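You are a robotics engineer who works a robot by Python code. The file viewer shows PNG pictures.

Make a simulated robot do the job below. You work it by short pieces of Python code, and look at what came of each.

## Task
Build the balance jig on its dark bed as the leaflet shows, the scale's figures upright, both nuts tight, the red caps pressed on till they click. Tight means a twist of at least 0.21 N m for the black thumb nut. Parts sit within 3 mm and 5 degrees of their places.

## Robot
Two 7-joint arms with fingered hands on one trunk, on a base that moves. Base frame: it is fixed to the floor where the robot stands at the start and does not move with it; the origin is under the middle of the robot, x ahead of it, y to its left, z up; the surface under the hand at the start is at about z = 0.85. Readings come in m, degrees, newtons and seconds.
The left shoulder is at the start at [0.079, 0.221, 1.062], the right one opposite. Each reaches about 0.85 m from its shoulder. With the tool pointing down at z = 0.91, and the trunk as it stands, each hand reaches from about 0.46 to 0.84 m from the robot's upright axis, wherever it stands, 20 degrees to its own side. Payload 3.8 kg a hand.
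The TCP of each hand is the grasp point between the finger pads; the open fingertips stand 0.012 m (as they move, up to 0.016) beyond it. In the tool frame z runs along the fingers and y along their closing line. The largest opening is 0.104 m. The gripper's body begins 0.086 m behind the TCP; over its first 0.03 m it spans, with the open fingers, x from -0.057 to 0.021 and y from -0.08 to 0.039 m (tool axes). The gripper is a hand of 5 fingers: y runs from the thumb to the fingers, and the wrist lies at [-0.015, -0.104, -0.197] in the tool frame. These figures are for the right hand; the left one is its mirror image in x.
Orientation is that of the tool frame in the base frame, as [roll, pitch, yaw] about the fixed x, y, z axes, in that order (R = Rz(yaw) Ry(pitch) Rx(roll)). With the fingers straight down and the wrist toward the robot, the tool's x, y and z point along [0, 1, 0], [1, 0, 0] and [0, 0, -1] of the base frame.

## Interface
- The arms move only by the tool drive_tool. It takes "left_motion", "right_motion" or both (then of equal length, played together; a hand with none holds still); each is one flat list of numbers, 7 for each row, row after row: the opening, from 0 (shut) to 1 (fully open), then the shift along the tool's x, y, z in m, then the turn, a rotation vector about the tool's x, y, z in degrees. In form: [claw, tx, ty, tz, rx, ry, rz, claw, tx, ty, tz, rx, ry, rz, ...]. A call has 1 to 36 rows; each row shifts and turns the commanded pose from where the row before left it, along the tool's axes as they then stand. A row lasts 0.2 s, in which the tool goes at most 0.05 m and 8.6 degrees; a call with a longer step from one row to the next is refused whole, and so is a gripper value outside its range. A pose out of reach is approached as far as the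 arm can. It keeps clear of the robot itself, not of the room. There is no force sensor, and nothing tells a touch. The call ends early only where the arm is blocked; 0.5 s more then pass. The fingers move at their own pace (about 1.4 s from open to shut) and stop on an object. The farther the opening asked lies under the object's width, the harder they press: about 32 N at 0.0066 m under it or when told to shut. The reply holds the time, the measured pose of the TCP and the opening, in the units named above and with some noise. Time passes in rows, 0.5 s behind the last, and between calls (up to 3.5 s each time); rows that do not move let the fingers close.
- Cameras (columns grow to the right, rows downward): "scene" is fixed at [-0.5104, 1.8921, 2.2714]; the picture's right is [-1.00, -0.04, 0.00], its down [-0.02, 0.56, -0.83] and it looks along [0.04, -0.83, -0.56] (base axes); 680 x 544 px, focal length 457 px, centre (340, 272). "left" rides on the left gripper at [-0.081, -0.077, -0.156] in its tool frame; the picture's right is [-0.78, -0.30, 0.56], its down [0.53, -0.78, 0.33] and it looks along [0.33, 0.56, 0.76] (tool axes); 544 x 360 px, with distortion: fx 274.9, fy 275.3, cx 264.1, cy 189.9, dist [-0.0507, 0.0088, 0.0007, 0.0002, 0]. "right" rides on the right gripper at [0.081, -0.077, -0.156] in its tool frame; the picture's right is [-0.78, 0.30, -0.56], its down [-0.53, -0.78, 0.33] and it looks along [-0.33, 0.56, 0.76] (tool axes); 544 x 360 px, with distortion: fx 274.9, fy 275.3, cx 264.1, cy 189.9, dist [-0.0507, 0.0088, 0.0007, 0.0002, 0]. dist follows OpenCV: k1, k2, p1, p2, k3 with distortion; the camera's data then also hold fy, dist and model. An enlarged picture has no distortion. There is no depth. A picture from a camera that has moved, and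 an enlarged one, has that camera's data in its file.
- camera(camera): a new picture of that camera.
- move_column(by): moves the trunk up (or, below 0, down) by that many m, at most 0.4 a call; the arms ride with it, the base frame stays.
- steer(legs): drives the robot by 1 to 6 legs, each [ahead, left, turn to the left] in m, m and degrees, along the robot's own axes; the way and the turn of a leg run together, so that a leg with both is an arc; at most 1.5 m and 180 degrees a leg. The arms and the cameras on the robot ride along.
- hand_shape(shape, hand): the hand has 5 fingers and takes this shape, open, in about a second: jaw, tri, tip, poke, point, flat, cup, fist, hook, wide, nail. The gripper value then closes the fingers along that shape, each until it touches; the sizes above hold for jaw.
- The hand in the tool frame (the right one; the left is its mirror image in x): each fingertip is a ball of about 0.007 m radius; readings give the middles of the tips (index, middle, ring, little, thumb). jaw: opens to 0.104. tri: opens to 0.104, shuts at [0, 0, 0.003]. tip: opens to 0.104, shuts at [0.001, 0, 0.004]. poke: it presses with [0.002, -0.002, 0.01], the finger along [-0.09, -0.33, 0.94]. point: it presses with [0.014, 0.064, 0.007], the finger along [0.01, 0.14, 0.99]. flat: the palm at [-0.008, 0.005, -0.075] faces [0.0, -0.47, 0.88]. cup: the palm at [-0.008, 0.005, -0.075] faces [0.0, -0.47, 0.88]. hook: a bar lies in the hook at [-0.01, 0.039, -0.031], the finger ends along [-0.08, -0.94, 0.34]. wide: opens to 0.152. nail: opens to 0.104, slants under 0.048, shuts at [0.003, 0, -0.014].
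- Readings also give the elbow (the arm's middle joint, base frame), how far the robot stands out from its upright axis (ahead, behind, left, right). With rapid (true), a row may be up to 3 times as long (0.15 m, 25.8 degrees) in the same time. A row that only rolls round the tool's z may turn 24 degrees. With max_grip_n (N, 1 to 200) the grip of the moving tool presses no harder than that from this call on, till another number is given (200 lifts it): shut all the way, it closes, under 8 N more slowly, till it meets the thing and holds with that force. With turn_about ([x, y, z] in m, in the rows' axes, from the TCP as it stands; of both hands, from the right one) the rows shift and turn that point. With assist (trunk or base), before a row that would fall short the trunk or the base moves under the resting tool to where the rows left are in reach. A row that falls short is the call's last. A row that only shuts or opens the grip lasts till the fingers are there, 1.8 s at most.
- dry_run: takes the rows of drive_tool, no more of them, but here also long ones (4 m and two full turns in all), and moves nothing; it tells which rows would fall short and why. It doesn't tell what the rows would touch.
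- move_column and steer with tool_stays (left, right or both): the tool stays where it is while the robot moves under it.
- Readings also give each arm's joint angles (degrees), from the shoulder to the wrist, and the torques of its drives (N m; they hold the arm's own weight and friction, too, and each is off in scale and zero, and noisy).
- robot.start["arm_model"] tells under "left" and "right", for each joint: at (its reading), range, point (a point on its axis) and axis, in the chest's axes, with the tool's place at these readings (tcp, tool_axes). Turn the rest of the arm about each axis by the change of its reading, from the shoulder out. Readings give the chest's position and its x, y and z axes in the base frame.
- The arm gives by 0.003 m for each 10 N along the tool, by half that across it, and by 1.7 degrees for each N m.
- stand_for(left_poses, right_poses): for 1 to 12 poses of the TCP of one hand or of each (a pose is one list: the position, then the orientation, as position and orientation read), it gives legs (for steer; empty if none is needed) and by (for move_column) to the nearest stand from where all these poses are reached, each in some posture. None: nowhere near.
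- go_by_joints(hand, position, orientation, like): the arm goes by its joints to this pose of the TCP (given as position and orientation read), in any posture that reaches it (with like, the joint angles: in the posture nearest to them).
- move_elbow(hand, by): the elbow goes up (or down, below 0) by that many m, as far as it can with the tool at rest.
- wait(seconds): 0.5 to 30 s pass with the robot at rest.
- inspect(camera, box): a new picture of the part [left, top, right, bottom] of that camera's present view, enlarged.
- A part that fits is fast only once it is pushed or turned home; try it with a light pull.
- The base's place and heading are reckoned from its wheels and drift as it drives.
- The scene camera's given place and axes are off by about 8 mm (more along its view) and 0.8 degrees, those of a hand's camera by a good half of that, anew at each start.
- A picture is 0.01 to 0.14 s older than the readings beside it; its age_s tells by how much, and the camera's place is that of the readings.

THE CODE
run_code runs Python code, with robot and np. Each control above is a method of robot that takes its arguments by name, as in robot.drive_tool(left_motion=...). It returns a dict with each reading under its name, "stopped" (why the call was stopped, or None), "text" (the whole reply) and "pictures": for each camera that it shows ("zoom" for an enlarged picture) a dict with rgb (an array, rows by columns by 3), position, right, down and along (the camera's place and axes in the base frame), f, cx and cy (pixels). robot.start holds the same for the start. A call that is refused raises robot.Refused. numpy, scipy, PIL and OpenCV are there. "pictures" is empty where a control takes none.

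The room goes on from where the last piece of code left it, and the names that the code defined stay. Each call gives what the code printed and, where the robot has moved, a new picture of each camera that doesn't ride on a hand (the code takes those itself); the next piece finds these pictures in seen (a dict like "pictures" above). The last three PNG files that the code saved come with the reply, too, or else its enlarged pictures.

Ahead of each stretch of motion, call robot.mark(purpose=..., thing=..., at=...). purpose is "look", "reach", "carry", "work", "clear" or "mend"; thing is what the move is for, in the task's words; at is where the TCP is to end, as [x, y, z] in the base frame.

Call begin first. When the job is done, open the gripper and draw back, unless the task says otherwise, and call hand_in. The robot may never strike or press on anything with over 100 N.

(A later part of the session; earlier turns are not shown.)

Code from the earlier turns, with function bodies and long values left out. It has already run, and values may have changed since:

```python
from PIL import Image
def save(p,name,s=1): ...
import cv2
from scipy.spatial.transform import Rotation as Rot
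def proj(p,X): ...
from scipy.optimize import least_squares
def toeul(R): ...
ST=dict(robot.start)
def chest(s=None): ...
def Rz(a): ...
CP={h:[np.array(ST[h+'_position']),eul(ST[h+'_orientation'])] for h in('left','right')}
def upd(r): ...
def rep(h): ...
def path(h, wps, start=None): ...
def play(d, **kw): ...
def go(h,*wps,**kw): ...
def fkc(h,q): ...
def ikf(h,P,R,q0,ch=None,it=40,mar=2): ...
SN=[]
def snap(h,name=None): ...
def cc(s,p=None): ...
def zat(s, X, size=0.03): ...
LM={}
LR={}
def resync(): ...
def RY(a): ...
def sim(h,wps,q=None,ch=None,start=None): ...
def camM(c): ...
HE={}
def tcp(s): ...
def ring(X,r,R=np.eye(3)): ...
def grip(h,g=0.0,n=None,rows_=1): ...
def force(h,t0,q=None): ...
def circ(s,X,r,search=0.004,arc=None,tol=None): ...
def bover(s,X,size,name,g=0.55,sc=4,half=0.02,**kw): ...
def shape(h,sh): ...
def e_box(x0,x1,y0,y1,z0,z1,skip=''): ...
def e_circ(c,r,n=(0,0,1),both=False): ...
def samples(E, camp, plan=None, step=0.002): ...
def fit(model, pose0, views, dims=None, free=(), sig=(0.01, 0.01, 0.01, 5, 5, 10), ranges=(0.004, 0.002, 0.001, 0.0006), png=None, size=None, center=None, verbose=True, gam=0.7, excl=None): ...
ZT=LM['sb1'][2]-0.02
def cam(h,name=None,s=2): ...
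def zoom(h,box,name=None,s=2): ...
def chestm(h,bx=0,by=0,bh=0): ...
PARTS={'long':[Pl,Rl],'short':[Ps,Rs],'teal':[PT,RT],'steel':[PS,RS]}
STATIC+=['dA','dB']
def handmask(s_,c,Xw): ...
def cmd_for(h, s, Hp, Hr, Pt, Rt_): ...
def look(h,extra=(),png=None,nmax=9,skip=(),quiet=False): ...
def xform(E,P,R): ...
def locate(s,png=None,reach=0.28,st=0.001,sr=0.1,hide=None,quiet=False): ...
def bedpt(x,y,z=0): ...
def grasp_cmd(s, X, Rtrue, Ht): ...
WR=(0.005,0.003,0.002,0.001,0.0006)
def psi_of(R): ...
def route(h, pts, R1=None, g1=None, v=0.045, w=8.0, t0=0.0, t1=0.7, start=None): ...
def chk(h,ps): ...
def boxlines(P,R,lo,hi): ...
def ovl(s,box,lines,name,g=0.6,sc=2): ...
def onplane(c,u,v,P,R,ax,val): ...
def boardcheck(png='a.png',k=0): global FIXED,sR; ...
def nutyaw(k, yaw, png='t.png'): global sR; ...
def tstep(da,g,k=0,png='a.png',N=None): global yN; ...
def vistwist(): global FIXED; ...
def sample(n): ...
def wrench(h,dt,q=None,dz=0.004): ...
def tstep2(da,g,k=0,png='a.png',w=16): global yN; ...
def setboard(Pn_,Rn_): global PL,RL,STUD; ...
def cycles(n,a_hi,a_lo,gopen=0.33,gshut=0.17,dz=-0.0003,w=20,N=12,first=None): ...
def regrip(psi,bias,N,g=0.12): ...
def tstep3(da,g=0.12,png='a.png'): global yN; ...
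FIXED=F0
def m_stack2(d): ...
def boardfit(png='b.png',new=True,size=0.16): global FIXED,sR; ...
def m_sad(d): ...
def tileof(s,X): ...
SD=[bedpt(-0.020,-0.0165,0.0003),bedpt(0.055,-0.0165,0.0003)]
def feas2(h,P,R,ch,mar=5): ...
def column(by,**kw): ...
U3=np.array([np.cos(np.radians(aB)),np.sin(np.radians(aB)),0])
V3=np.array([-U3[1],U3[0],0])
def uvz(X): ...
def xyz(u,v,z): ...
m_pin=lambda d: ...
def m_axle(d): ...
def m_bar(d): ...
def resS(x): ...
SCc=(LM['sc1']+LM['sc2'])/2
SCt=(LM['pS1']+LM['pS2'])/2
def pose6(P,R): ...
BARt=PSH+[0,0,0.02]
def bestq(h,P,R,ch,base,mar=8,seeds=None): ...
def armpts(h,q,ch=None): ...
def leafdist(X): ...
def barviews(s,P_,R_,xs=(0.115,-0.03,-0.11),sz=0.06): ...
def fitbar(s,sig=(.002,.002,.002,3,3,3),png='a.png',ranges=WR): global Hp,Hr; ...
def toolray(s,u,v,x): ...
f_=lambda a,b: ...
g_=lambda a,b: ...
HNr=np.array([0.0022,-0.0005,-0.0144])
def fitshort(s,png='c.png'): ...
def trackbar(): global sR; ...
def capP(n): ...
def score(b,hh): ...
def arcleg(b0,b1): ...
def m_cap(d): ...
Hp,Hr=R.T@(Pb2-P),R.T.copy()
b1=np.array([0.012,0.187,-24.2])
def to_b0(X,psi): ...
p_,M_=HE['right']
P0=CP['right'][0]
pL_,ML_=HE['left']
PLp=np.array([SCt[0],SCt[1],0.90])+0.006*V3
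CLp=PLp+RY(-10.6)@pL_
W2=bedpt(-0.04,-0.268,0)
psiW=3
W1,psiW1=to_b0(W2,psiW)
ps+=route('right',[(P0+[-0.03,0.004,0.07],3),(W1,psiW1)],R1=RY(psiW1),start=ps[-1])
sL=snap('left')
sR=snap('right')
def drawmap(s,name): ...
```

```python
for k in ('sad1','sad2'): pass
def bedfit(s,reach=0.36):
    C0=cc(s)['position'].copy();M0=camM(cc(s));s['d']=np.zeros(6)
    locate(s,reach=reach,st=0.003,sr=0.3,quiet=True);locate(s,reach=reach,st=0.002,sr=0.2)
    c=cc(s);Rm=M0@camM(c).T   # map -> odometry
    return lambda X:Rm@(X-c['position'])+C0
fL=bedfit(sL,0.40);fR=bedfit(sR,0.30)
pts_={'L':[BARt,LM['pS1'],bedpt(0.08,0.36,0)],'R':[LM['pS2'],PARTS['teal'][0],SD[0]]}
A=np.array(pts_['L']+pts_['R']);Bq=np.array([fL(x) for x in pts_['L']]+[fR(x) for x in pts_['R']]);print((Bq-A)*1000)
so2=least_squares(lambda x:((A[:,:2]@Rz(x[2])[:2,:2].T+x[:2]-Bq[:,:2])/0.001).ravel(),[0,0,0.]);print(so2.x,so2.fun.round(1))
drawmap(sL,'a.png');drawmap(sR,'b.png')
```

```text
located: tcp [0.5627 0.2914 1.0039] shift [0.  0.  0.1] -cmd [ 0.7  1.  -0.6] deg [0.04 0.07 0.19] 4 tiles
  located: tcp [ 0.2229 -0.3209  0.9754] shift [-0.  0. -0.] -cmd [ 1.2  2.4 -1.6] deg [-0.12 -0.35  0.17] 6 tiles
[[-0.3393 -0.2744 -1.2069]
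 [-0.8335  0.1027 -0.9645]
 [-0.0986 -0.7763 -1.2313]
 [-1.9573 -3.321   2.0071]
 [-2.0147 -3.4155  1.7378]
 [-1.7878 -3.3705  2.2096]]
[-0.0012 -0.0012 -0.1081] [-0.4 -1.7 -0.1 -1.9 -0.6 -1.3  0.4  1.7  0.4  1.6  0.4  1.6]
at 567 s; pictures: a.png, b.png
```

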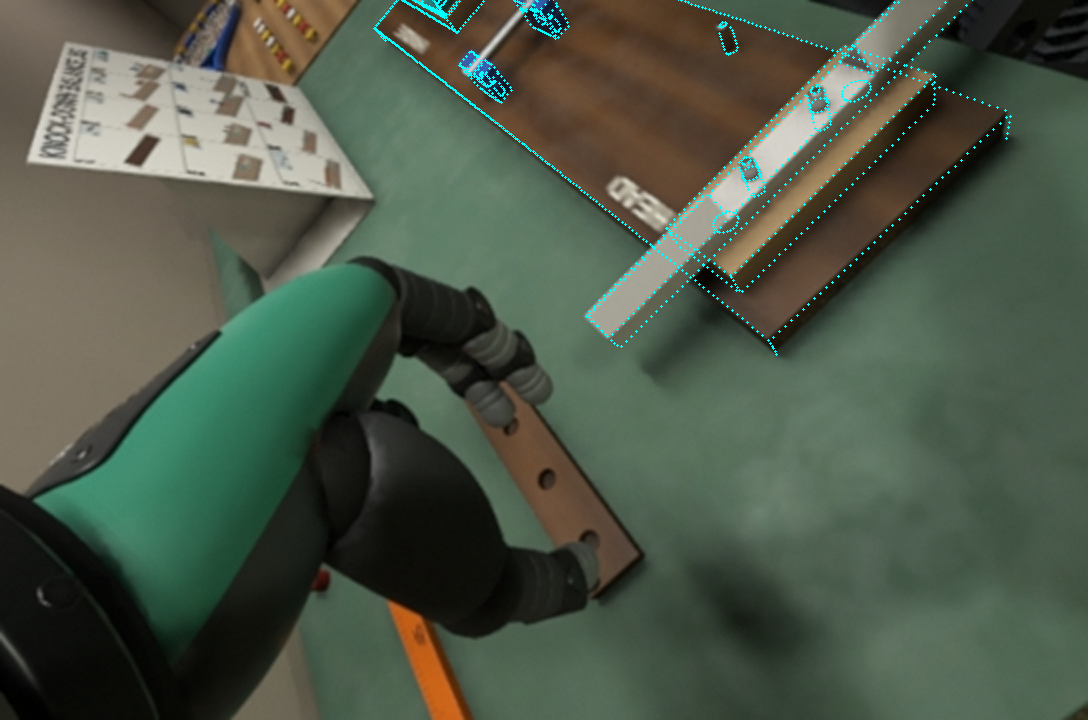

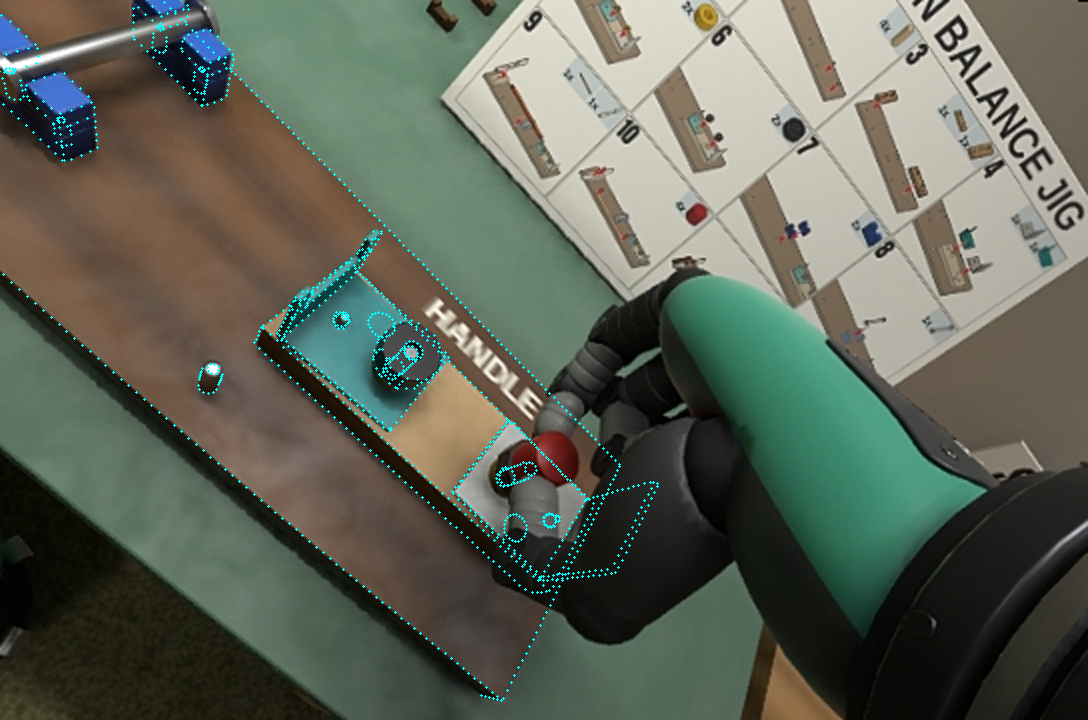

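```python
def m_scale(d):
    L,W,h=d['L']/2,d['W']/2,d['h']
    return e_box(-L,L,-W,W,0,h)+e_circ([0.17,0,h],d['r'])+e_circ([-0.17,0,h],d['r'])
dSc=dict(L=0.37,W=0.022,h=0.010,r=0.0046)
a=LM['sc1']-LM['sc2'];RSc=Rz(np.degrees(np.arctan2(a[1],a[0])));PSc=np.r_[SCc[:2],ZT];print(np.linalg.norm(a),toeul(RSc))
vs=[tileof(SN[i],LM['sc2']) for i in (255,290,303)]+[tileof(SN[295],LM['sc1'])]
_,_,dq=fit(m_scale,(PSc,RSc),vs,dSc,free=('L','W','h','r'),sig=(.0005,.0005,.0002,.05,.05,.1),ranges=(0.003,0.002,0.001,0.0006),excl=handmask)
a=LM['pS1']-LM['pS2'];RSt=Rz(np.degrees(np.arctan2(a[1],a[0])));PSt=np.r_[SCt[:2],0.8715];print(np.linalg.norm(a),toeul(RSt))
HNl=HNr*[-1,1,1];Rg=RY(toeul(RSc)[2]-90)
Xg=PSc+RSc@[0.006,0,0]
Pc,Rc=grasp_cmd(sL,Xg+[0,0,0.007+0.022],Rg,HNl)
ps=route('left',[(np.array([0.66,0.19,0.95]),-55),(Pc,psi_of(Rc))],R1=Rc,g1=0.31,t0=0,t1=0.6)
ps2=path('left',[dict(d=[0,0,-0.022],n=1),dict(d=[0,0,0.07],n=2),dict(P=[0.45,0.03,0.94],n=7),dict(P=[PSt[0],PSt[1]+0.006,0.92],n=5),dict(d=[0,0,-0.056],n=2)],start=ps[-1])
chk('left',ps+ps2);q=sim('left',[(p,r) for p,r,g in (ps+ps2)[1::3]+ps2[-1:]])
```

```text
0.34023939992030744 [ 0.     0.    80.512]
fit P [0.7252 0.1034 0.85  ] rpy [ 0.   -0.01 80.49] moved mm [-0.  -0.1  0.3] deg [ 0.  0. -0.] sd [0.05 0.03 0.06] [0.02 0.03 0.02] {'L': np.float64(369.9), 'W': np.float64(21.9), 'h': np.float64(9.7), 'r': np.float64(4.8)}
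0.34036036416101634 [ 0.     0.    79.418]
31 rows: every row is in reach
left 
[0.5862 0.2671 0.9969] q [48.0, 48.0, -8.0, 93.0, 89.0, -106.0, -51.0] err 0.0000 worst 0.0000 elbow [0.38 0.5  1.02]
[0.6239 0.2289 0.9767] q [48.0, 45.0, -11.0, 94.0, 76.0, -94.0, -33.0] err 0.0000 worst 0.0000 elbow [0.38 0.49 1.  ]
[0.6614 0.1884 0.9489] q [49.0, 40.0, -17.0, 94.0, 57.0, -85.0, -10.0] err 0.0000 worst 0.0000 elbow [0.38 0.46 0.99]
[0.6961 0.1482 0.9107] q [52.0, 32.0, -25.0, 88.0, 36.0, -80.0, 14.0] err 0.0000 worst 0.0000 elbow [0.39 0.42 0.98]
[0.7264 0.1105 0.8649] q [56.0, 22.0, -31.0, 74.0, 17.0, -78.0, 35.0] err 0.0000 worst 0.0000 elbow [0.39 0.36 0.98]
[0.7264 0.1105 0.9129] q [60.0, 22.0, -30.0, 76.0, 19.0, -84.0, 34.0] err 0.0001 worst 0.0001 elbow [0.4  0.36 1.  ]
[0.6101 0.0766 0.9243] q [51.0, 22.0, -33.0, 101.0, 14.0, -99.0, 46.0] err 0.0000 worst 0.0000 elbow [0.38 0.36 0.96]
[0.4843 0.04   0.9366] q [56.0, 23.0, -50.0, 117.0, 19.0, -113.0, 67.0] err 0.0001 worst 0.0001 elbow [0.39 0.36 0.97]
[0.3743 0.0046 0.9322] q [83.0, 20.0, -82.0, 123.0, 43.0, -113.0, 104.0] err 0.0001 worst 0.0002 elbow [0.43 0.32 1.08]
[ 0.2554 -0.0353  0.92  ] q [96.0, -1.0, -94.0, 118.0, 58.0, -113.0, 129.0] err 0.0000 worst 0.0001 elbow [0.4  0.21 1.13]
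[ 0.2554 -0.0353  0.864 ] q [92.0, -2.0, -102.0, 116.0, 52.0, -108.0, 131.0] err 0.0000 worst 0.0000 elbow [0.4  0.21 1.11]
at 567 s; pictures: scene
```

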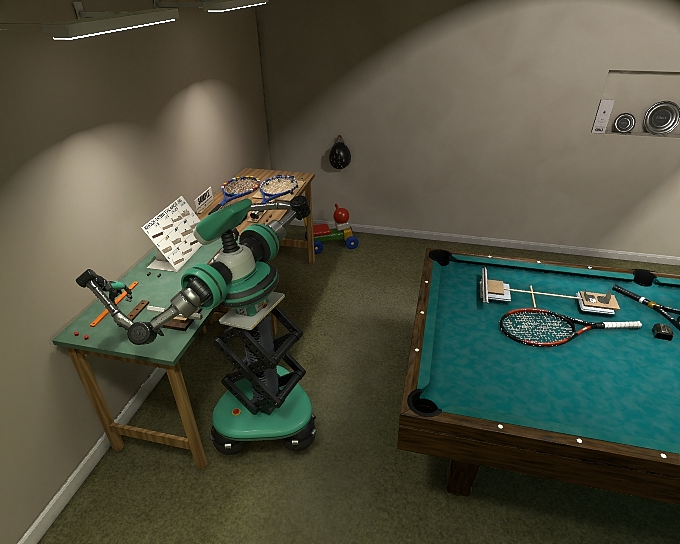

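```python
ch=chest();qa=np.array(ST['left_joint angles']);Pv=Pc+[-0.01,0.01,0.05]
for seed in ([100,45,-90,80,60,-70,45],[85,40,-70,80,45,-75,42]):
    qb,e=ikf('left',Pv,Rc,np.array(seed,float),ch);print('to',qb.round(),e)
    for t_ in np.linspace(0,1,6):
        p,r,pts,ax=fkc('left',np.radians(qa+(qb-qa)*t_));print('   ',(ch[1]@p+ch[0]).round(3),(ch[1]@r)[:,2].round(2),round(psi_of(ch[1]@r)),(ch[1]@pts[3]+ch[0]).round(2))
    q=sim('left',[(p,r) for p,r,g in ps2[::3]+ps2[-1:]],q=qb,start=(Pv,Rc))
```

```text
to [ 95.  43. -90.  81.  56. -66.  60.] 4.52220666264716e-05
    [0.563 0.289 1.004] [ 0.  0. -1.] -114 [0.38 0.5  1.02]
    [0.579 0.233 0.983] [-0.13  0.15 -0.98] -93 [0.4  0.48 1.03]
    [0.599 0.184 0.96 ] [-0.23  0.21 -0.95] -70 [0.41 0.47 1.05]
    [0.627 0.148 0.937] [-0.24  0.18 -0.95] -47 [0.42 0.45 1.08]
    [0.667 0.126 0.92 ] [-0.16  0.1  -0.98] -26 [0.43 0.44 1.1 ]
    [0.716 0.121 0.915] [ 0.  0. -1.] -10 [0.44 0.43 1.13]
[0.7264 0.1105 0.8429] q [88.0, 38.0, -93.0, 73.0, 52.0, -58.0, 63.0] err 0.0000 worst 0.0000 elbow [0.44 0.41 1.1 ]
[0.6921 0.1005 0.9163] q [95.0, 42.0, -91.0, 85.0, 55.0, -69.0, 65.0] err 0.0000 worst 0.0000 elbow [0.44 0.42 1.13]
[0.5662 0.0638 0.9286] q [96.0, 42.0, -91.0, 108.0, 51.0, -83.0, 84.0] err 0.0000 worst 0.0000 elbow [0.44 0.42 1.14]
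[0.45 0.03 0.94] q [97.0, 32.0, -90.0, 120.0, 52.0, -97.0, 100.0] err 0.0000 worst 0.0000 elbow [0.45 0.38 1.14]
[ 0.3311 -0.0099  0.9278] q [94.0, 14.0, -91.0, 122.0, 53.0, -110.0, 118.0] err 0.0000 worst 0.0000 elbow [0.43 0.28 1.13]
[ 0.2554 -0.0353  0.892 ] q [90.0, -1.0, -96.0, 118.0, 52.0, -113.0, 128.0] err 0.0001 worst 0.0001 elbow [0.4  0.22 1.11]
[ 0.2554 -0.0353  0.864 ] q [89.0, -1.0, -100.0, 116.0, 49.0, -110.0, 129.0] err 0.0000 worst 0.0000 elbow [0.4  0.22 1.09]
to [ 80.  41. -69.  81.  45. -74.  54.] 2.411055179880553e-05
    [0.563 0.289 1.004] [ 0.  0. -1.] -114 [0.38 0.5  1.02]
    [0.583 0.248 0.979] [-0.13  0.15 -0.98] -92 [0.39 0.49 1.03]
    [0.607 0.208 0.954] [-0.23  0.2  -0.95] -69 [0.4  0.47 1.04]
    [0.638 0.174 0.933] [-0.24  0.17 -0.95] -46 [0.41 0.45 1.05]
    [0.675 0.145 0.918] [-0.17  0.1  -0.98] -25 [0.42 0.44 1.06]
    [0.716 0.121 0.915] [ 0.  0. -1.] -10 [0.43 0.42 1.08]
[0.7264 0.1105 0.8429] q [75.0, 36.0, -71.0, 73.0, 41.0, -65.0, 55.0] err 0.0000 worst 0.0000 elbow [0.43 0.41 1.06]
[0.6921 0.1005 0.9163] q [80.0, 40.0, -69.0, 85.0, 44.0, -77.0, 58.0] err 0.0000 worst 0.0000 elbow [0.43 0.42 1.08]
[0.5662 0.0638 0.9286] q [78.0, 39.0, -71.0, 108.0, 41.0, -92.0, 75.0] err 0.0000 worst 0.0000 elbow [0.43 0.42 1.07]
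[0.45 0.03 0.94] q [78.0, 30.0, -73.0, 120.0, 40.0, -108.0, 90.0] err 0.0000 worst 0.0000 elbow [0.43 0.37 1.06]
[ 0.3311 -0.0099  0.9278] q [89.0, 14.0, -88.0, 122.0, 50.0, -113.0, 115.0] err 0.0001 worst 0.0001 elbow [0.43 0.28 1.1 ]
[ 0.2554 -0.0353  0.892 ] q [91.0, -1.0, -96.0, 118.0, 52.0, -113.0, 129.0] err 0.0000 worst 0.0000 elbow [0.4  0.22 1.11]
[ 0.2554 -0.0353  0.864 ] q [89.0, -1.0, -100.0, 116.0, 50.0, -110.0, 130.0] err 0.0000 worst 0.0000 elbow [0.4  0.22 1.1 ]
at 567 s; pictures: none, as the robot has not moved
```

```python
shape('left','nail')
upd(robot.go_by_joints(hand='left',position=list(Pv),orientation=list(toeul(Rc)),like=[98,45,-95,81,58,-64,62]))
CP['left']=[Pv.copy(),Rc.copy()];rep('left')
go('left',dict(P=Pc,g=0.31,jump=True,n=4),max_grip_n=10)
sL=look('left');save(sL['p'],'b.png',2);P,R=tcp(sL)
def scviews(s,P_,R_,xs=(0.02,-0.04,-0.1,-0.16),sz=0.05):
    out=[]
    for x in xs:
        t=zat(s,P_+R_@[x,0,0.008],sz)
        if t is not None and all(t is not o[1] for o in out): out.append((s,t))
    return out
def sclines(P_,R_): return [np.array([e[1],e[2]]) for e in xform(m_scale(dSc),P_,R_) if e[0]=='l']+[ring(P_+R_@[sg*0.17,0,dSc['h']],0.0046) for sg in(1,-1)]
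Pb,Rb,_=fit(m_scale,(PSc,RSc),scviews(sL,PSc,RSc),dSc,sig=(.002,.002,.0003,.1,.1,.5),ranges=WR,excl=handmask)
print(R.T@(Pb-P)*1000,toeul(R.T@Rb),ST['left_fingertips'],ST['left_elbow'])
ovl(sL,[130,20,544,330],sclines(Pb,Rb),'a.png');
```

```text
[[-0.0001, 0.057, 0.0035], [0.0093, -0.0038, -0.0449], [0.025, -0.0066, -0.055], [0.0372, -0.0081, -0.0615], [-0.0004, -0.0591, 0.0015]] 0.1023
left t 570.8 P [0.717  0.1214 0.9143] o [179.9, 0.1, 80.2] err mm [ 0.6  0.9 -0.6] deg [-0.2 -0.1 -0.1] w 0.0983 q [94.0, 43.0, -90.0, 80.0, 56.0, -66.0, 60.0]
left t 572.7 P [0.7279 0.1109 0.8652] o [-180.0, 0.1, 80.2] err mm [1.5 0.4 0.3] deg [-0.2  0.  -0.1] w 0.0319 q [90.0, 38.0, -91.0, 74.0, 53.0, -60.0, 61.0]
snap 309 left used {'c2': 0.08} not [] 
   tcp [0.7278 0.1158 0.8663] -cmd mm [1.5 5.4 1.5] deg [-0.04 -0.03  0.05] -rd [-0.1  4.9  1.1]
fit P [0.7248 0.1036 0.8493] rpy [-0.1  -0.05 80.31] moved mm [-0.4  0.1 -0.4] deg [ 0.  -0.1 -0.2] sd [0.21 1.18 0.12] [0.05 0.06 0.03] {}
[-12.6151  -0.9318  17.0236] [179.9381   0.0093   0.0684] [[-0.0019, 0.0219, -0.0139], [0.0092, -0.0035, -0.0485], [0.025, -0.0065, -0.0559], [0.0363, -0.0081, -0.0622], [-0.0019, -0.0238, -0.0153]] [0.4398, 0.4093, 1.1083]
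at 573 s; pictures: scene, b.png, a.png
```

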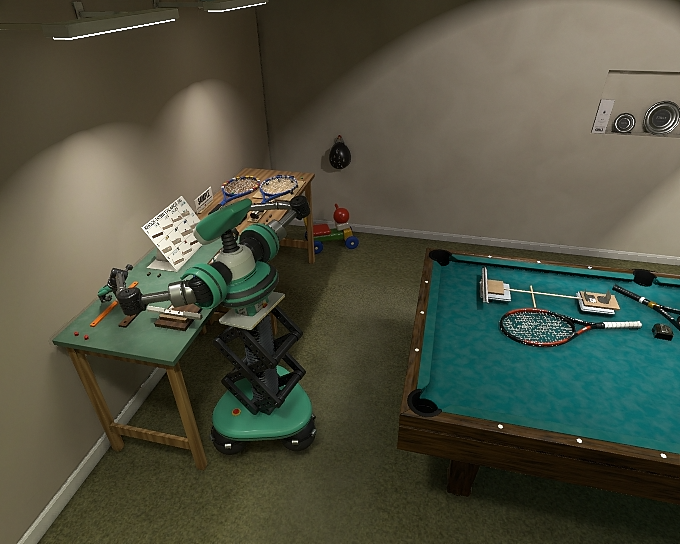

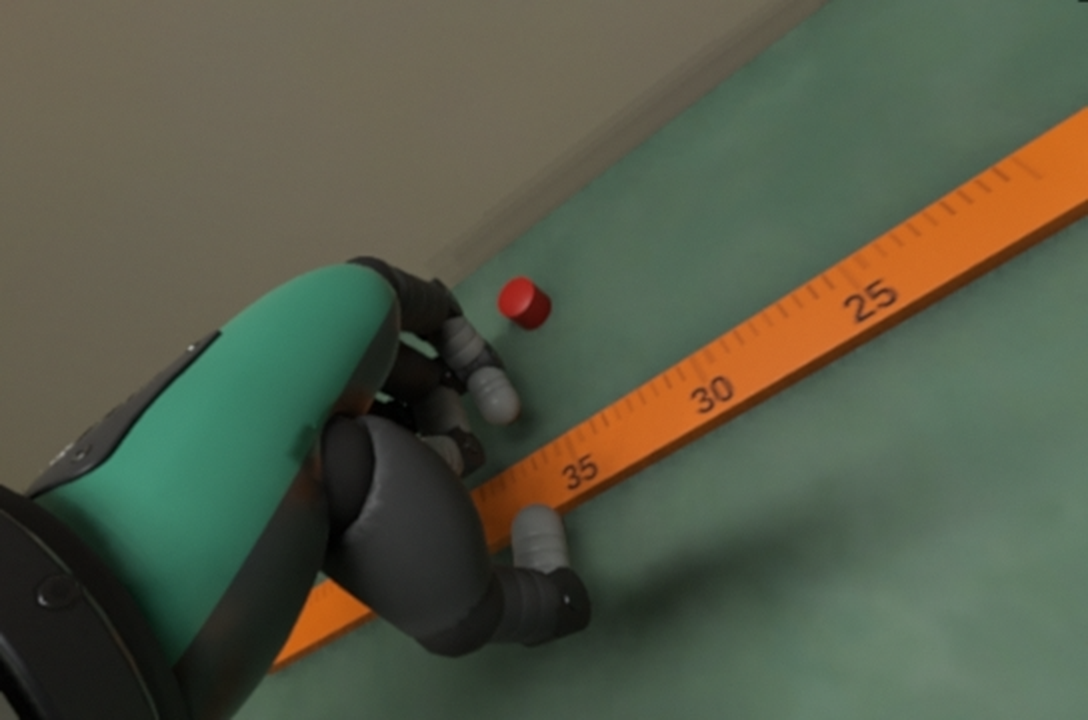

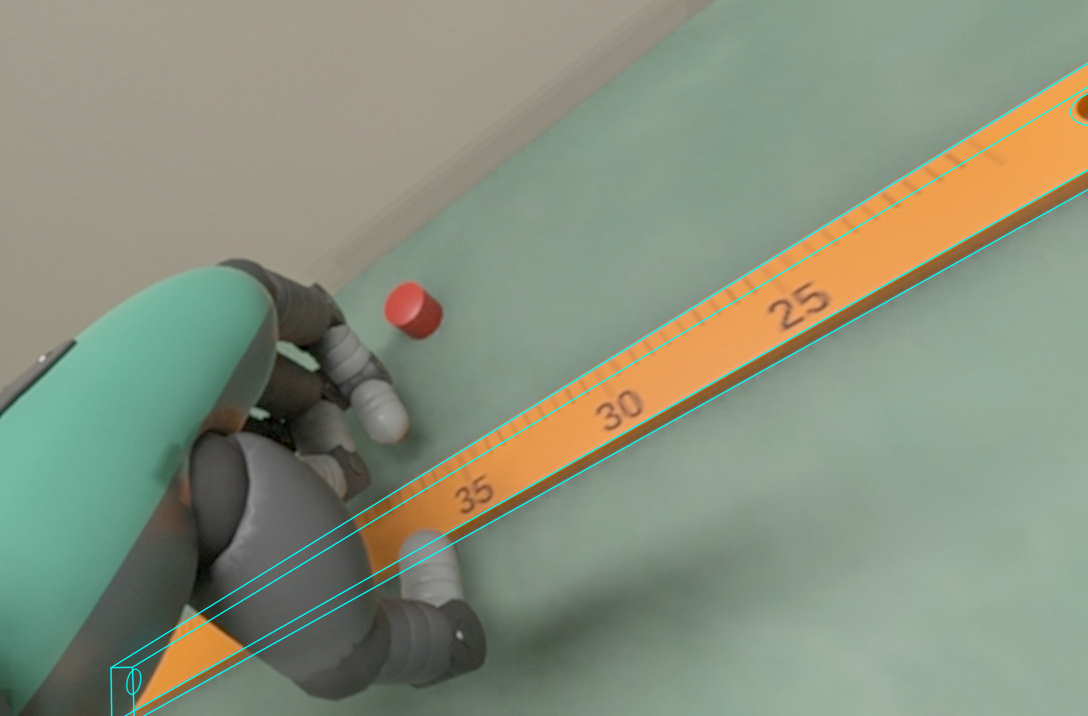

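```python
def ticks(s,P_,R_,x0,x1,views=None,yy=(-0.0005,0.002),png=None):
    # dark lines across the scale's top, near its middle line; returns their x in the scale's frame
    xs=np.arange(x0,x1,0.0001);best=np.full(len(xs),np.nan)
    for _,t in views:
        c=cc(s,t);im=t['rgb'][...,0].astype(np.float32);acc=[]
        for y in np.linspace(*yy,8):
            uv=proj(c,P_+np.stack([xs,0*xs+y,0*xs+0.0098],1)@R_.T).astype(np.float32)
            v=cv2.remap(im,uv[None,:,0],uv[None,:,1],cv2.INTER_LINEAR,borderValue=np.nan)[0];acc.append(v)
        a=np.mean(acc,0);m=np.isnan(best)&~np.isnan(a);best[m]=a[m]
    from scipy.ndimage import gaussian_filter1d as gf
    b=np.nan_to_num(best,nan=np.nanmean(best));d=gf(b,20)-gf(b,3)
    from scipy.signal import find_peaks
    i,_=find_peaks(d,height=max(3,0.3*d.max()),distance=25);return xs[i],d[i]
s=SN[290];print(ticks(s,PSc,RSc,-0.16,-0.09,[(s,s['p'])],yy=(-0.0095,-0.0075)))
vs=scviews(sL,Pb,Rb);x_,d_=ticks(sL,Pb,Rb,-0.16,0.025,vs,yy=(-0.0095,-0.0075));print((x_*1000).round(1))
x_,d_=ticks(sL,Pb,Rb,-0.16,0.025,vs,yy=(-0.004,-0.0025));print((x_*1000).round(1),d_.round())
bover(sL,Pb+[0,0,0.01],0.05,'a.png',sc=3,half=0.04,lines=[np.array([Pb+Rb@[x,-0.014,0.0098],Pb+Rb@[x,-0.011,0.0098]]) for x in(0,-0.025,-0.05)]);
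```

```text
(array([-0.1499, -0.1448, -0.1399, -0.135 , -0.1301, -0.1253, -0.1203, -0.1154, -0.1105, -0.1047, -0.0997, -0.0946]), array([ 6.6588, 15.7382, 12.3553, 13.2255, 15.1221,  8.4139, 13.0285, 10.6642,  8.2761,  8.4998,  6.66  , 17.5089]))
[-151.4 -146.4 -141.4 -136.3 -131.2 -126.  -121.  -116.1 -111.1 -105.8 -100.7  -95.7  -90.7  -85.5  -80.5  -75.4  -70.4  -65.3  -60.3  -55.1  -50.1  -44.9
  -40.   -34.8  -29.8  -24.7  -19.7  -14.5   -9.5   -4.3    0.6    5.6   10.8   15.8   20.9]
[-151.4 -100.7  -50.1    0.6] [23. 30. 52. 51.]
at 573 s; pictures: a.png
```

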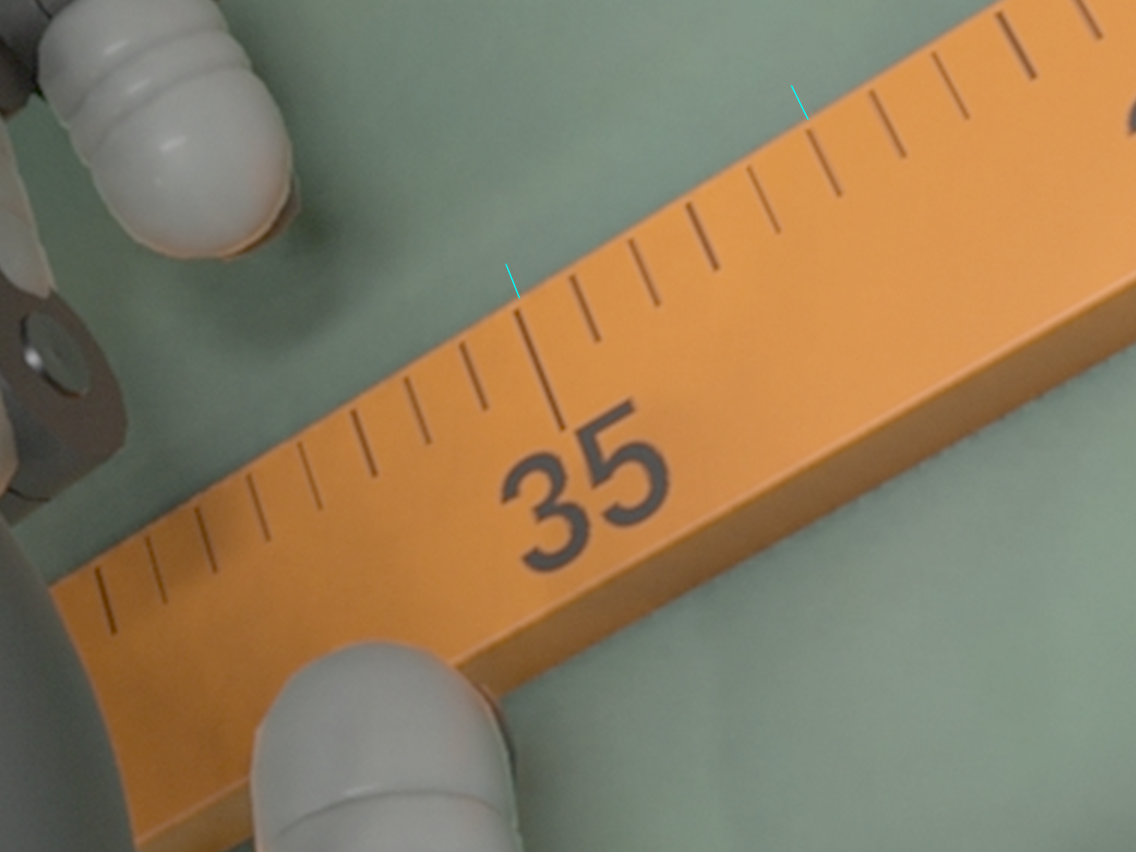

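```python
from scipy.ndimage import gaussian_filter1d as gf
def samp(c,im,X):
    uv=proj(c,X).astype(np.float32);return cv2.remap(im,uv[None,:,0],uv[None,:,1],cv2.INTER_LINEAR,borderValue=np.nan)[0]
def peak(d):
    i=int(np.argmax(d))
    if i<1 or i>=len(d)-1: return None
    return i+0.5*(d[i-1]-d[i+1])/(d[i-1]-2*d[i]+d[i+1])
def scfeat(s,views,P_,R_,xr,rng_):
    F=[];H=0.0098
    for x in np.arange(np.ceil(xr[0]/0.005),np.floor(xr[1]/0.005)+1)*0.005:
        X=P_+R_@[x,0,H];best=None
        for _,t in views:
            c=cc(s,t);uv=proj(c,X+np.array([[0,-0.016,0],[0,0.016,-0.01]])@R_.T);Hh,Ww=t['rgb'].shape[:2];m=min(uv[:,0].min(),uv[:,1].min(),Ww-uv[:,0].max(),Hh-uv[:,1].max())
            m2=min(proj(c,X)[0,0],Ww-proj(c,X)[0,0],proj(c,X)[0,1],Hh-proj(c,X)[0,1])
            if m2>5 and (best is None or m>best[0]): best=(m,t,c)
        if best is None: continue
        _,t,c=best;im=t['rgb'].astype(np.float32);Rd=im[...,0].copy();Or=((im[...,0]-im[...,2])/(im.sum(2)+20)).astype(np.float32)
        k=np.arange(-rng_,rng_+1e-6,0.00005)
        if abs(x)<0.1501 and not handmask(s,c,(P_+R_@[x,-0.0085,H])[None])[0]:
            kk=k[np.abs(k)<=0.0022]
            a=np.mean([samp(c,Rd,P_+np.stack([x+kk,0*kk+y,0*kk+H],1)@R_.T) for y in np.linspace(-0.0095,-0.0075,6)],0)
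            if not np.isnan(a).any():
                d=gf(a,14)-gf(a,3);i=peak(d)
                if i is not None and d.max()>2.5: F.append(('t',x,P_+R_@[x+kk[0]+i*0.00005,-0.0085,H]))
        for nm,y0,z0,img,sg in (('f',-0.011,H,Or,1),('b',0.011,0.0002,Or,-1),('n',0.011,H,Rd,-1)):
            if handmask(s,c,(P_+R_@[x,y0,z0])[None])[0]: continue
            a=np.mean([samp(c,img,P_+np.stack([0*k+x+dx,y0+k,0*k+z0],1)@R_.T) for dx in np.linspace(0.0012,0.0038,6)],0)
            if np.isnan(a).any(): continue
            d=sg*gf(a,3,order=1);i=peak(d)
            if i is not None and d.max()>(0.004 if img is Or else 0.8): F.append((nm,(y0,z0),P_+R_@[x+0.0025,y0+k[0]+i*0.00005,z0]))
    return F
def scres(s,F,P_,R_):
    C=R_.T@(cc(s)['position']-P_);out=[]
    for nm,v,X in F:
        d=R_.T@(X-P_)-C;z=0.0098 if nm=='t' else v[1];Y=C+d*(z-C[2])/d[2]
        out.append(Y[0]-v if nm=='t' else Y[1]-v[0])
    return np.array(out)
def scfit(sv,P0_,R0_,sig=(.003,.003,.003,2,2,2),rngs=(0.003,0.0015,0.001),verbose=True):
    P_,R_=P0_,R0_;w0=np.r_[1/np.array(sig[:3]),1/np.radians(sig[3:])];x=np.zeros(6)
    un=lambda x:(P0_+R0_@x[:3],R0_@Rot.from_rotvec(x[3:]).as_matrix())
    for rg_ in rngs:
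        FF=[scfeat(s,vs,P_,R_,xr,rg_) for s,vs,xr in sv]
        so=least_squares(lambda x:np.r_[np.concatenate([scres(s,F,*un(x)) for (s,_,_),F in zip(sv,FF)])/0.00015,x*w0*0.999],x,loss='soft_l1',x_scale=1e-3);x=so.x;P_,R_=un(x)
    if verbose:
        for (s,_,_),F in zip(sv,FF):
            r=scres(s,F,P_,R_);nm=np.array([f[0] for f in F]);print('  ',s['h'],{k:(int((nm==k).sum()),round(float(np.median(r[nm==k])*1000),2),round(float(np.median(np.abs(r[nm==k]))*1000),2)) for k in 'tfnb' if (nm==k).any()})
    return P_,R_
Pb,Rb=scfit([(sL,vs,(-0.165,0.025))],Pb,Rb)
print(Pb,toeul(Rb),R.T@(Pb-P)*1000,toeul(R.T@Rb))
```

```text
left {'t': (36, 0.02, 0.07), 'f': (38, 0.14, 0.14), 'n': (33, -0.01, 0.01), 'b': (35, -0.12, 0.12)}
[0.724  0.1034 0.8514] [-0.2394 -0.1155 80.3409] [-12.8953  -1.7349  14.9443] [179.7965   0.0699   0.0359]
at 573 s; pictures: none, as the robot has not moved
```

```python
Rb0=Rz(toeul(Rb)[2]);Rg=RY(toeul(Rb)[2]-90);HNl=np.array([-0.0022,-0.0008,-0.0146])
Pc,Rc=grasp_cmd(sL,Pb+Rb0@[0.006,0,0.0045],Rg,HNl);print((Pc-CP['left'][0])*1000)
t0=np.array(ST['left_joint torques'])
go('left',dict(P=Pc,R=Rc,n=3))
sL=look('left',quiet=True);P,R=tcp(sL)
Pq,Rq=scfit([(sL,scviews(sL,Pb,Rb),(-0.165,0.025))],Pb,Rb,rngs=(0.004,0.002,0.001))
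tips=np.array(ST['left_fingertips'])[[0,4]]@R.T+P;print('tips on scale',(((tips-Pq)@Rq)*1000).round(1),toeul(R.T@Rq),force('left',t0))
ovl(sL,[130,20,544,330],sclines(Pq,Rq),'a.png');
```

```text
[ -1.6904  -4.4642 -25.0556]
left t 573.8 P [0.7252 0.1061 0.844 ] o [179.8, 0.2, 80.2] err mm [0.5 0.1 4.2] deg [-0.3 -0.2 -0.1] w 0.0323 q [87.0, 37.0, -91.0, 72.0, 51.0, -59.0, 62.0]
   left {'t': (33, 0.02, 0.09), 'f': (35, 0.13, 0.13), 'n': (35, 0.01, 0.01), 'b': (36, -0.14, 0.14)}
tips on scale [[  5.6 -23.4   6. ]
 [  5.6  23.6   8. ]] [-179.9677    0.1721    0.0681] [-0.9279 -0.7738 -3.633 ]
at 574 s; pictures: scene, a.png
```

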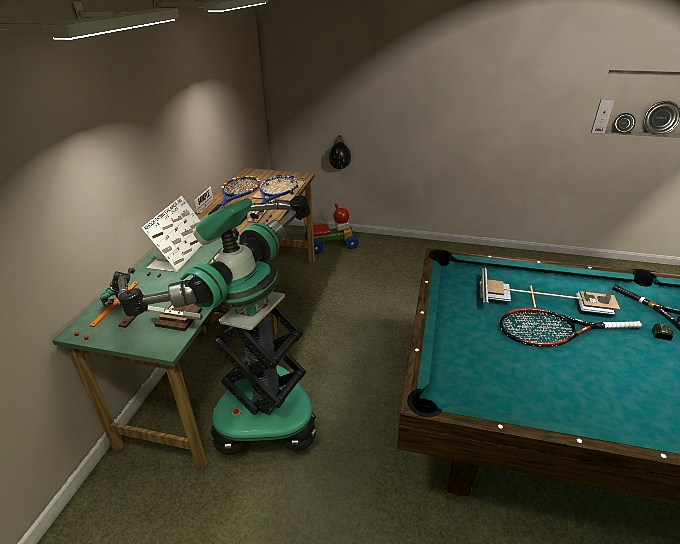

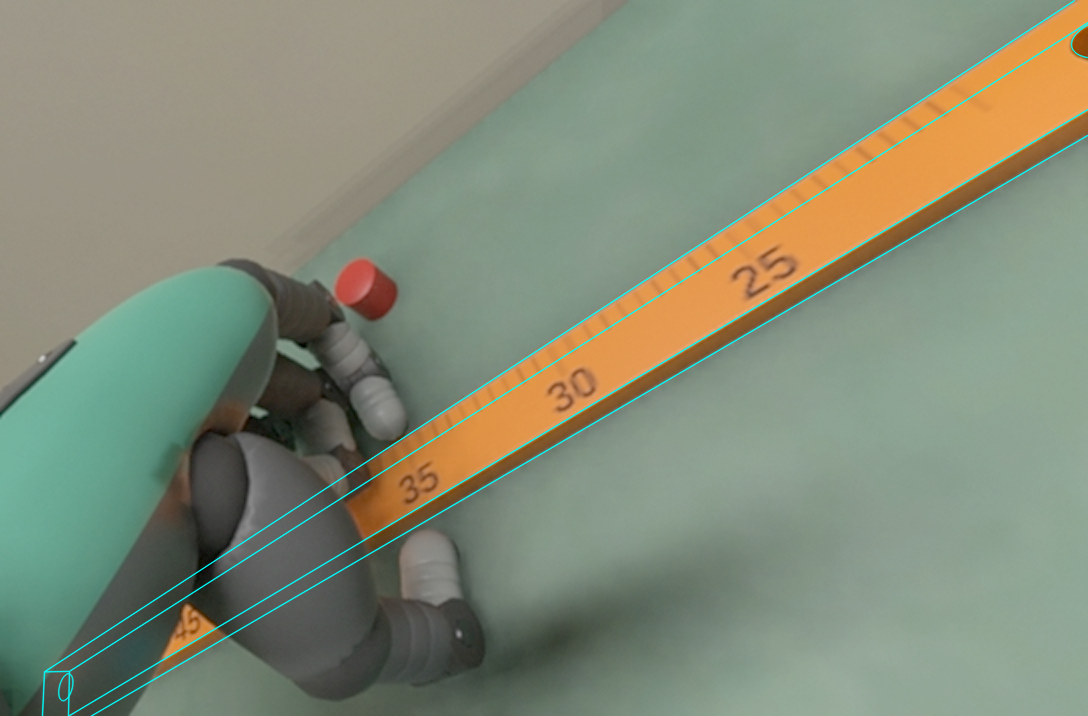

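```python
grip('left',0.0,8,rows_=2)
def fitsc(extra=[],sig=(.003,.003,.003,3,2,2),rngs=(0.003,0.0015,0.001),s=None):
    global sL,Hp,Hr
    sL=s or look('left',quiet=True);P,R=tcp(sL);P_,R_=P+R@Hp,R@Hr
    Pq,Rq=scfit([(sL,scviews(sL,P_,R_),(-0.165,0.0))]+extra,P_,R_,sig=sig,rngs=rngs)
    Hp,Hr=R.T@(Pq-P),R.T@Rq
    tips=np.array(ST['left_fingertips'])[[0,4]]@R.T+P;print('in hand',(Hp*1000).round(1),toeul(Hr).round(2),'world',Pq,toeul(Rq).round(2),'tips on scale',(((tips-Pq)@Rq)*1000).round(1).tolist())
    ovl(sL,[130,20,544,330],sclines(Pq,Rq),'a.png');return Pq,Rq
Hp,Hr=R.T@(Pq-P),R.T@Rq
Pq,Rq=fitsc();zq=Pq[2]
robot.mark(purpose='carry',thing='orange scale',at=[PSt[0],PSt[1]+0.008,0.864])
go('left',dict(d=[0,0,0.015],n=3,ease=False))
Pq,Rq=fitsc();print('lifted',Pq[2]-zq)
zoom('scene',[70,260,160,332],'c.png',1.6);
```

```text
left t 574.7 P [0.7241 0.1048 0.8437] o [179.8, 0.2, 80.2] err mm [-0.6 -1.2  3.9] deg [-0.3 -0.2 -0.1] w 0.0191 q [87.0, 37.0, -91.0, 72.0, 51.0, -59.0, 63.0]
   left {'t': (31, 0.03, 0.09), 'f': (33, 0.13, 0.13), 'n': (32, 0.01, 0.02), 'b': (31, -0.15, 0.15)}
in hand [-6.8 -1.7 -7.2] [-179.8     0.15    0.02] world [0.7219 0.1033 0.8515] [-0.03 -0.06 80.33] tips on scale [[3.4, -16.7, 7.1], [5.3, 17.0, 7.9]]
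left t 575.8 P [0.7239 0.1067 0.8542] o [-180.0, 0.1, 80.2] err mm [-0.8  0.7 -0.6] deg [-0.1 -0.  -0.1] w 0.0172 q [89.0, 38.0, -92.0, 74.0, 53.0, -60.0, 62.0]
   left {'t': (31, -0.0, 0.07), 'f': (34, -0.04, 0.04), 'n': (31, -0.03, 0.05), 'b': (31, 0.21, 0.32)}
in hand [-6.7 -1.2 -7.1] [-177.79    1.16   -0.39] world [0.7213 0.1054 0.8632] [ 2.23 -1.21 80.78] tips on scale [[4.1, -17.1, 7.0], [3.8, 15.3, 7.3]]
lifted 0.011651828414225962
at 576 s; pictures: scene, a.png, c.png
```

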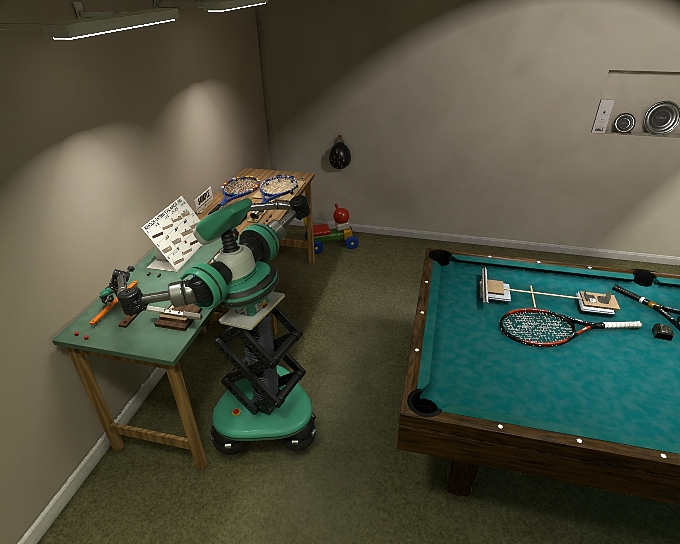

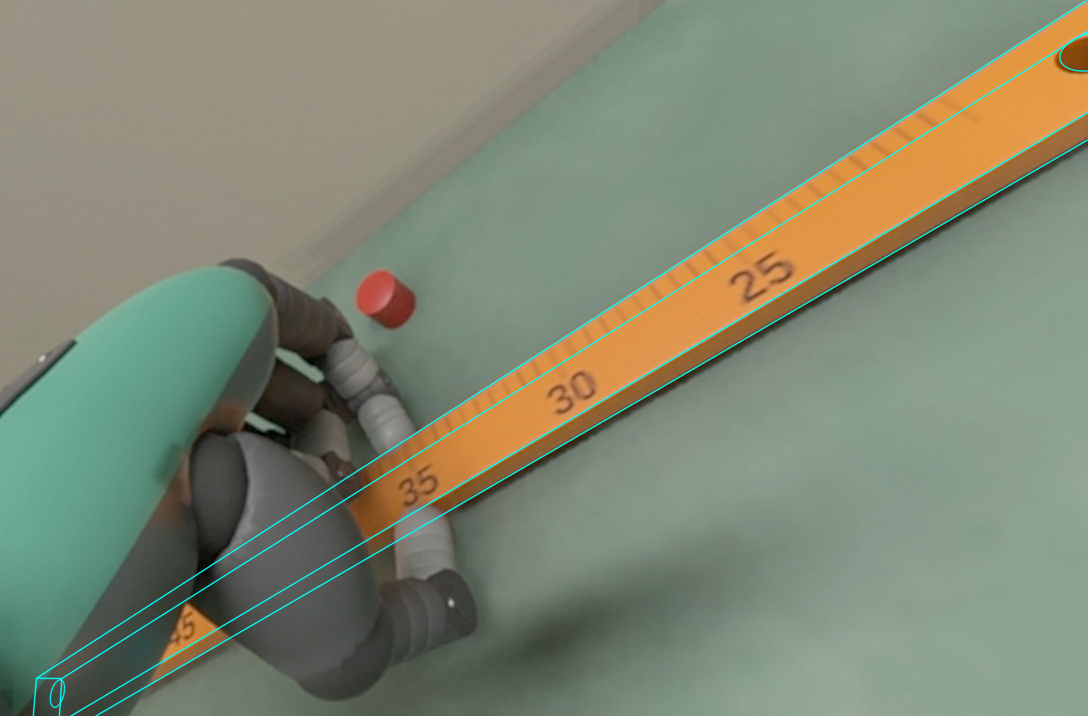

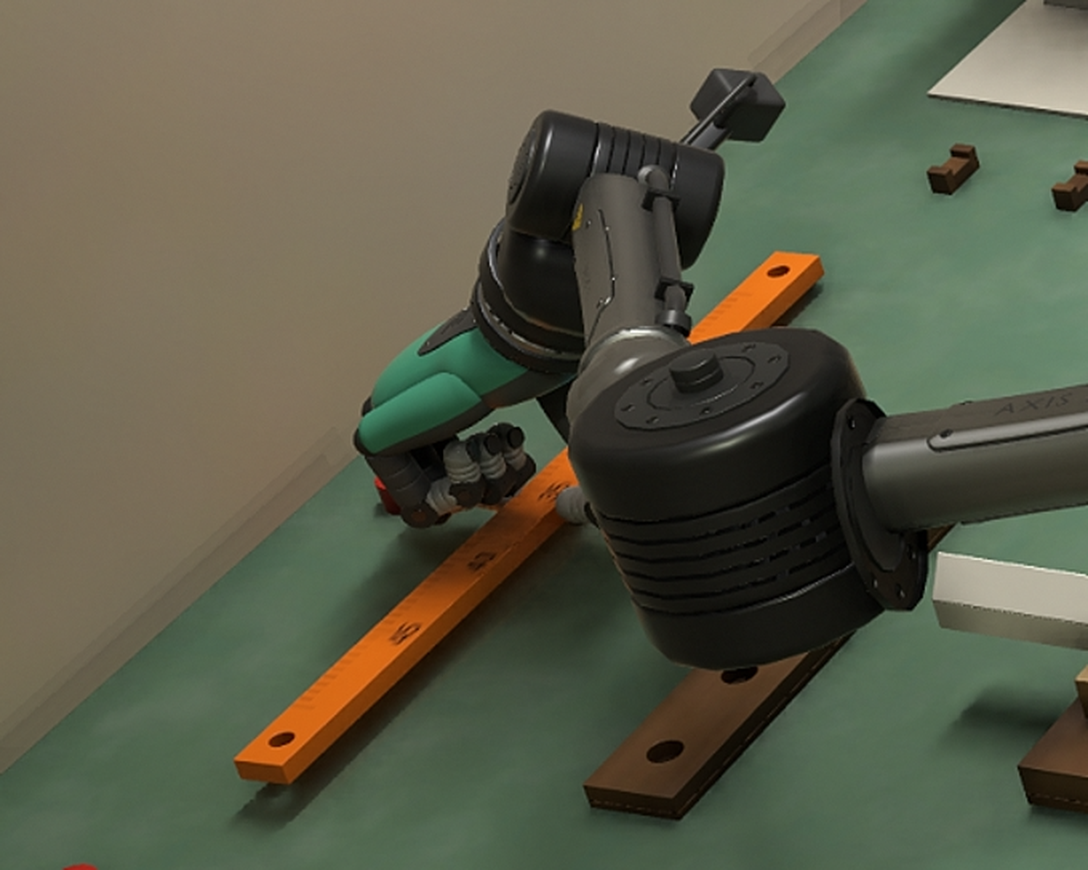

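```python
sR=snap('right');locate(sR,reach=0.30,st=0.003,sr=0.3,quiet=True);locate(sR,reach=0.30,st=0.002,sr=0.2)
S_pin=sR;r=circ(sR,LM['pS2'],0.0022,0.002);print('pin top off map',(r[0]-LM['pS2'])*1000)
bover(sR,LM['pS2']-[0,0,0.01],0.03,'b.png',sc=4,half=0.02,lines=[ring(np.r_[LM['pS2'][:2],0.8715],0.004),ring(LM['pS2'],0.0022)])
Pc,Rc=cmd_for('left',sL,Hp,Hr,PSt+[0,0,0.042],RSt);print(Pc,toeul(Rc))
P0=CP['left'][0];pz=psi_of(Rc)
ps=route('left',[(P0+[0,0,0.02]-0.004*U3,psi_of(CP['left'][1])),(xyz(0.60,0.17,0.925),pz),(xyz(0.48,0.075,0.944),pz),(xyz(0.34,0.04,0.944),pz),(Pc+0.012*U3+0.01*V3+[0,0,0.022],pz),(Pc,pz)],R1=Rc,v=0.03)
chk('left',ps+path('left',[dict(d=[0,0,-0.044],n=2)],start=ps[-1]))
q=np.array(ST['left_joint angles'])
for p,r,g in ps[::2]+ps[-1:]:
    q,e=ikf('left',p,r,q);print(q.round(),armpts('left',q)[3].round(2),'ends',uvz(p+r@(Hp+Hr@[0.185,0,0])).round(3),uvz(p+r@(Hp+Hr@[-0.185,0,0])).round(3))
```

```text
located: tcp [ 0.2234 -0.3209  0.9752] shift [-0.  0.  0.] -cmd [ 1.7  2.4 -1.8] deg [-0.12 -0.27  0.25] 6 tiles
pin top off map [0.1082 0.2906 0.    ]
[ 0.2592 -0.0409  0.9051] [177.795    1.1573  78.8854]
22 rows: every row is in reach
left 
[ 91.  39. -92.  76.  54. -62.  62.] [0.44 0.41 1.12] ends [0.682 0.415 0.89 ] [0.69  0.045 0.882]
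[ 94.  41. -91.  86.  53. -68.  67.] [0.44 0.42 1.13] ends [0.649 0.39  0.917] [0.653 0.02  0.91 ]
[ 95.  40. -91.  94.  52. -74.  74.] [0.44 0.42 1.14] ends [0.611 0.358 0.932] [ 0.61  -0.012  0.926]
[ 96.  37. -91. 100.  51. -80.  81.] [0.44 0.4  1.14] ends [0.569 0.322 0.942] [ 0.568 -0.048  0.937]
[ 97.  31. -91. 103.  51. -86.  87.] [0.44 0.37 1.14] ends [0.528 0.283 0.95 ] [ 0.527 -0.087  0.945]
[ 97.  27. -90. 108.  51. -92.  94.] [0.44 0.35 1.14] ends [0.479 0.254 0.953] [ 0.478 -0.116  0.949]
[ 97.  23. -90. 114.  51. -98. 102.] [0.44 0.33 1.14] ends [0.424 0.239 0.952] [ 0.423 -0.131  0.95 ]
[  96.   17.  -90.  119.   52. -105.  110.] [0.44 0.3  1.14] ends [0.369 0.226 0.952] [ 0.368 -0.144  0.95 ]
[  95.   10.  -90.  121.   53. -111.  118.] [0.43 0.27 1.13] ends [0.317 0.212 0.95 ] [ 0.316 -0.158  0.949]
[  95.    2.  -93.  121.   54. -113.  126.] [0.41 0.23 1.13] ends [0.272 0.195 0.933] [ 0.271 -0.175  0.933]
[  93.   -1.  -96.  119.   52. -112.  128.] [0.4  0.22 1.12] ends [0.261 0.186 0.912] [ 0.26  -0.184  0.912]
at 576 s; pictures: scene, b.png
```

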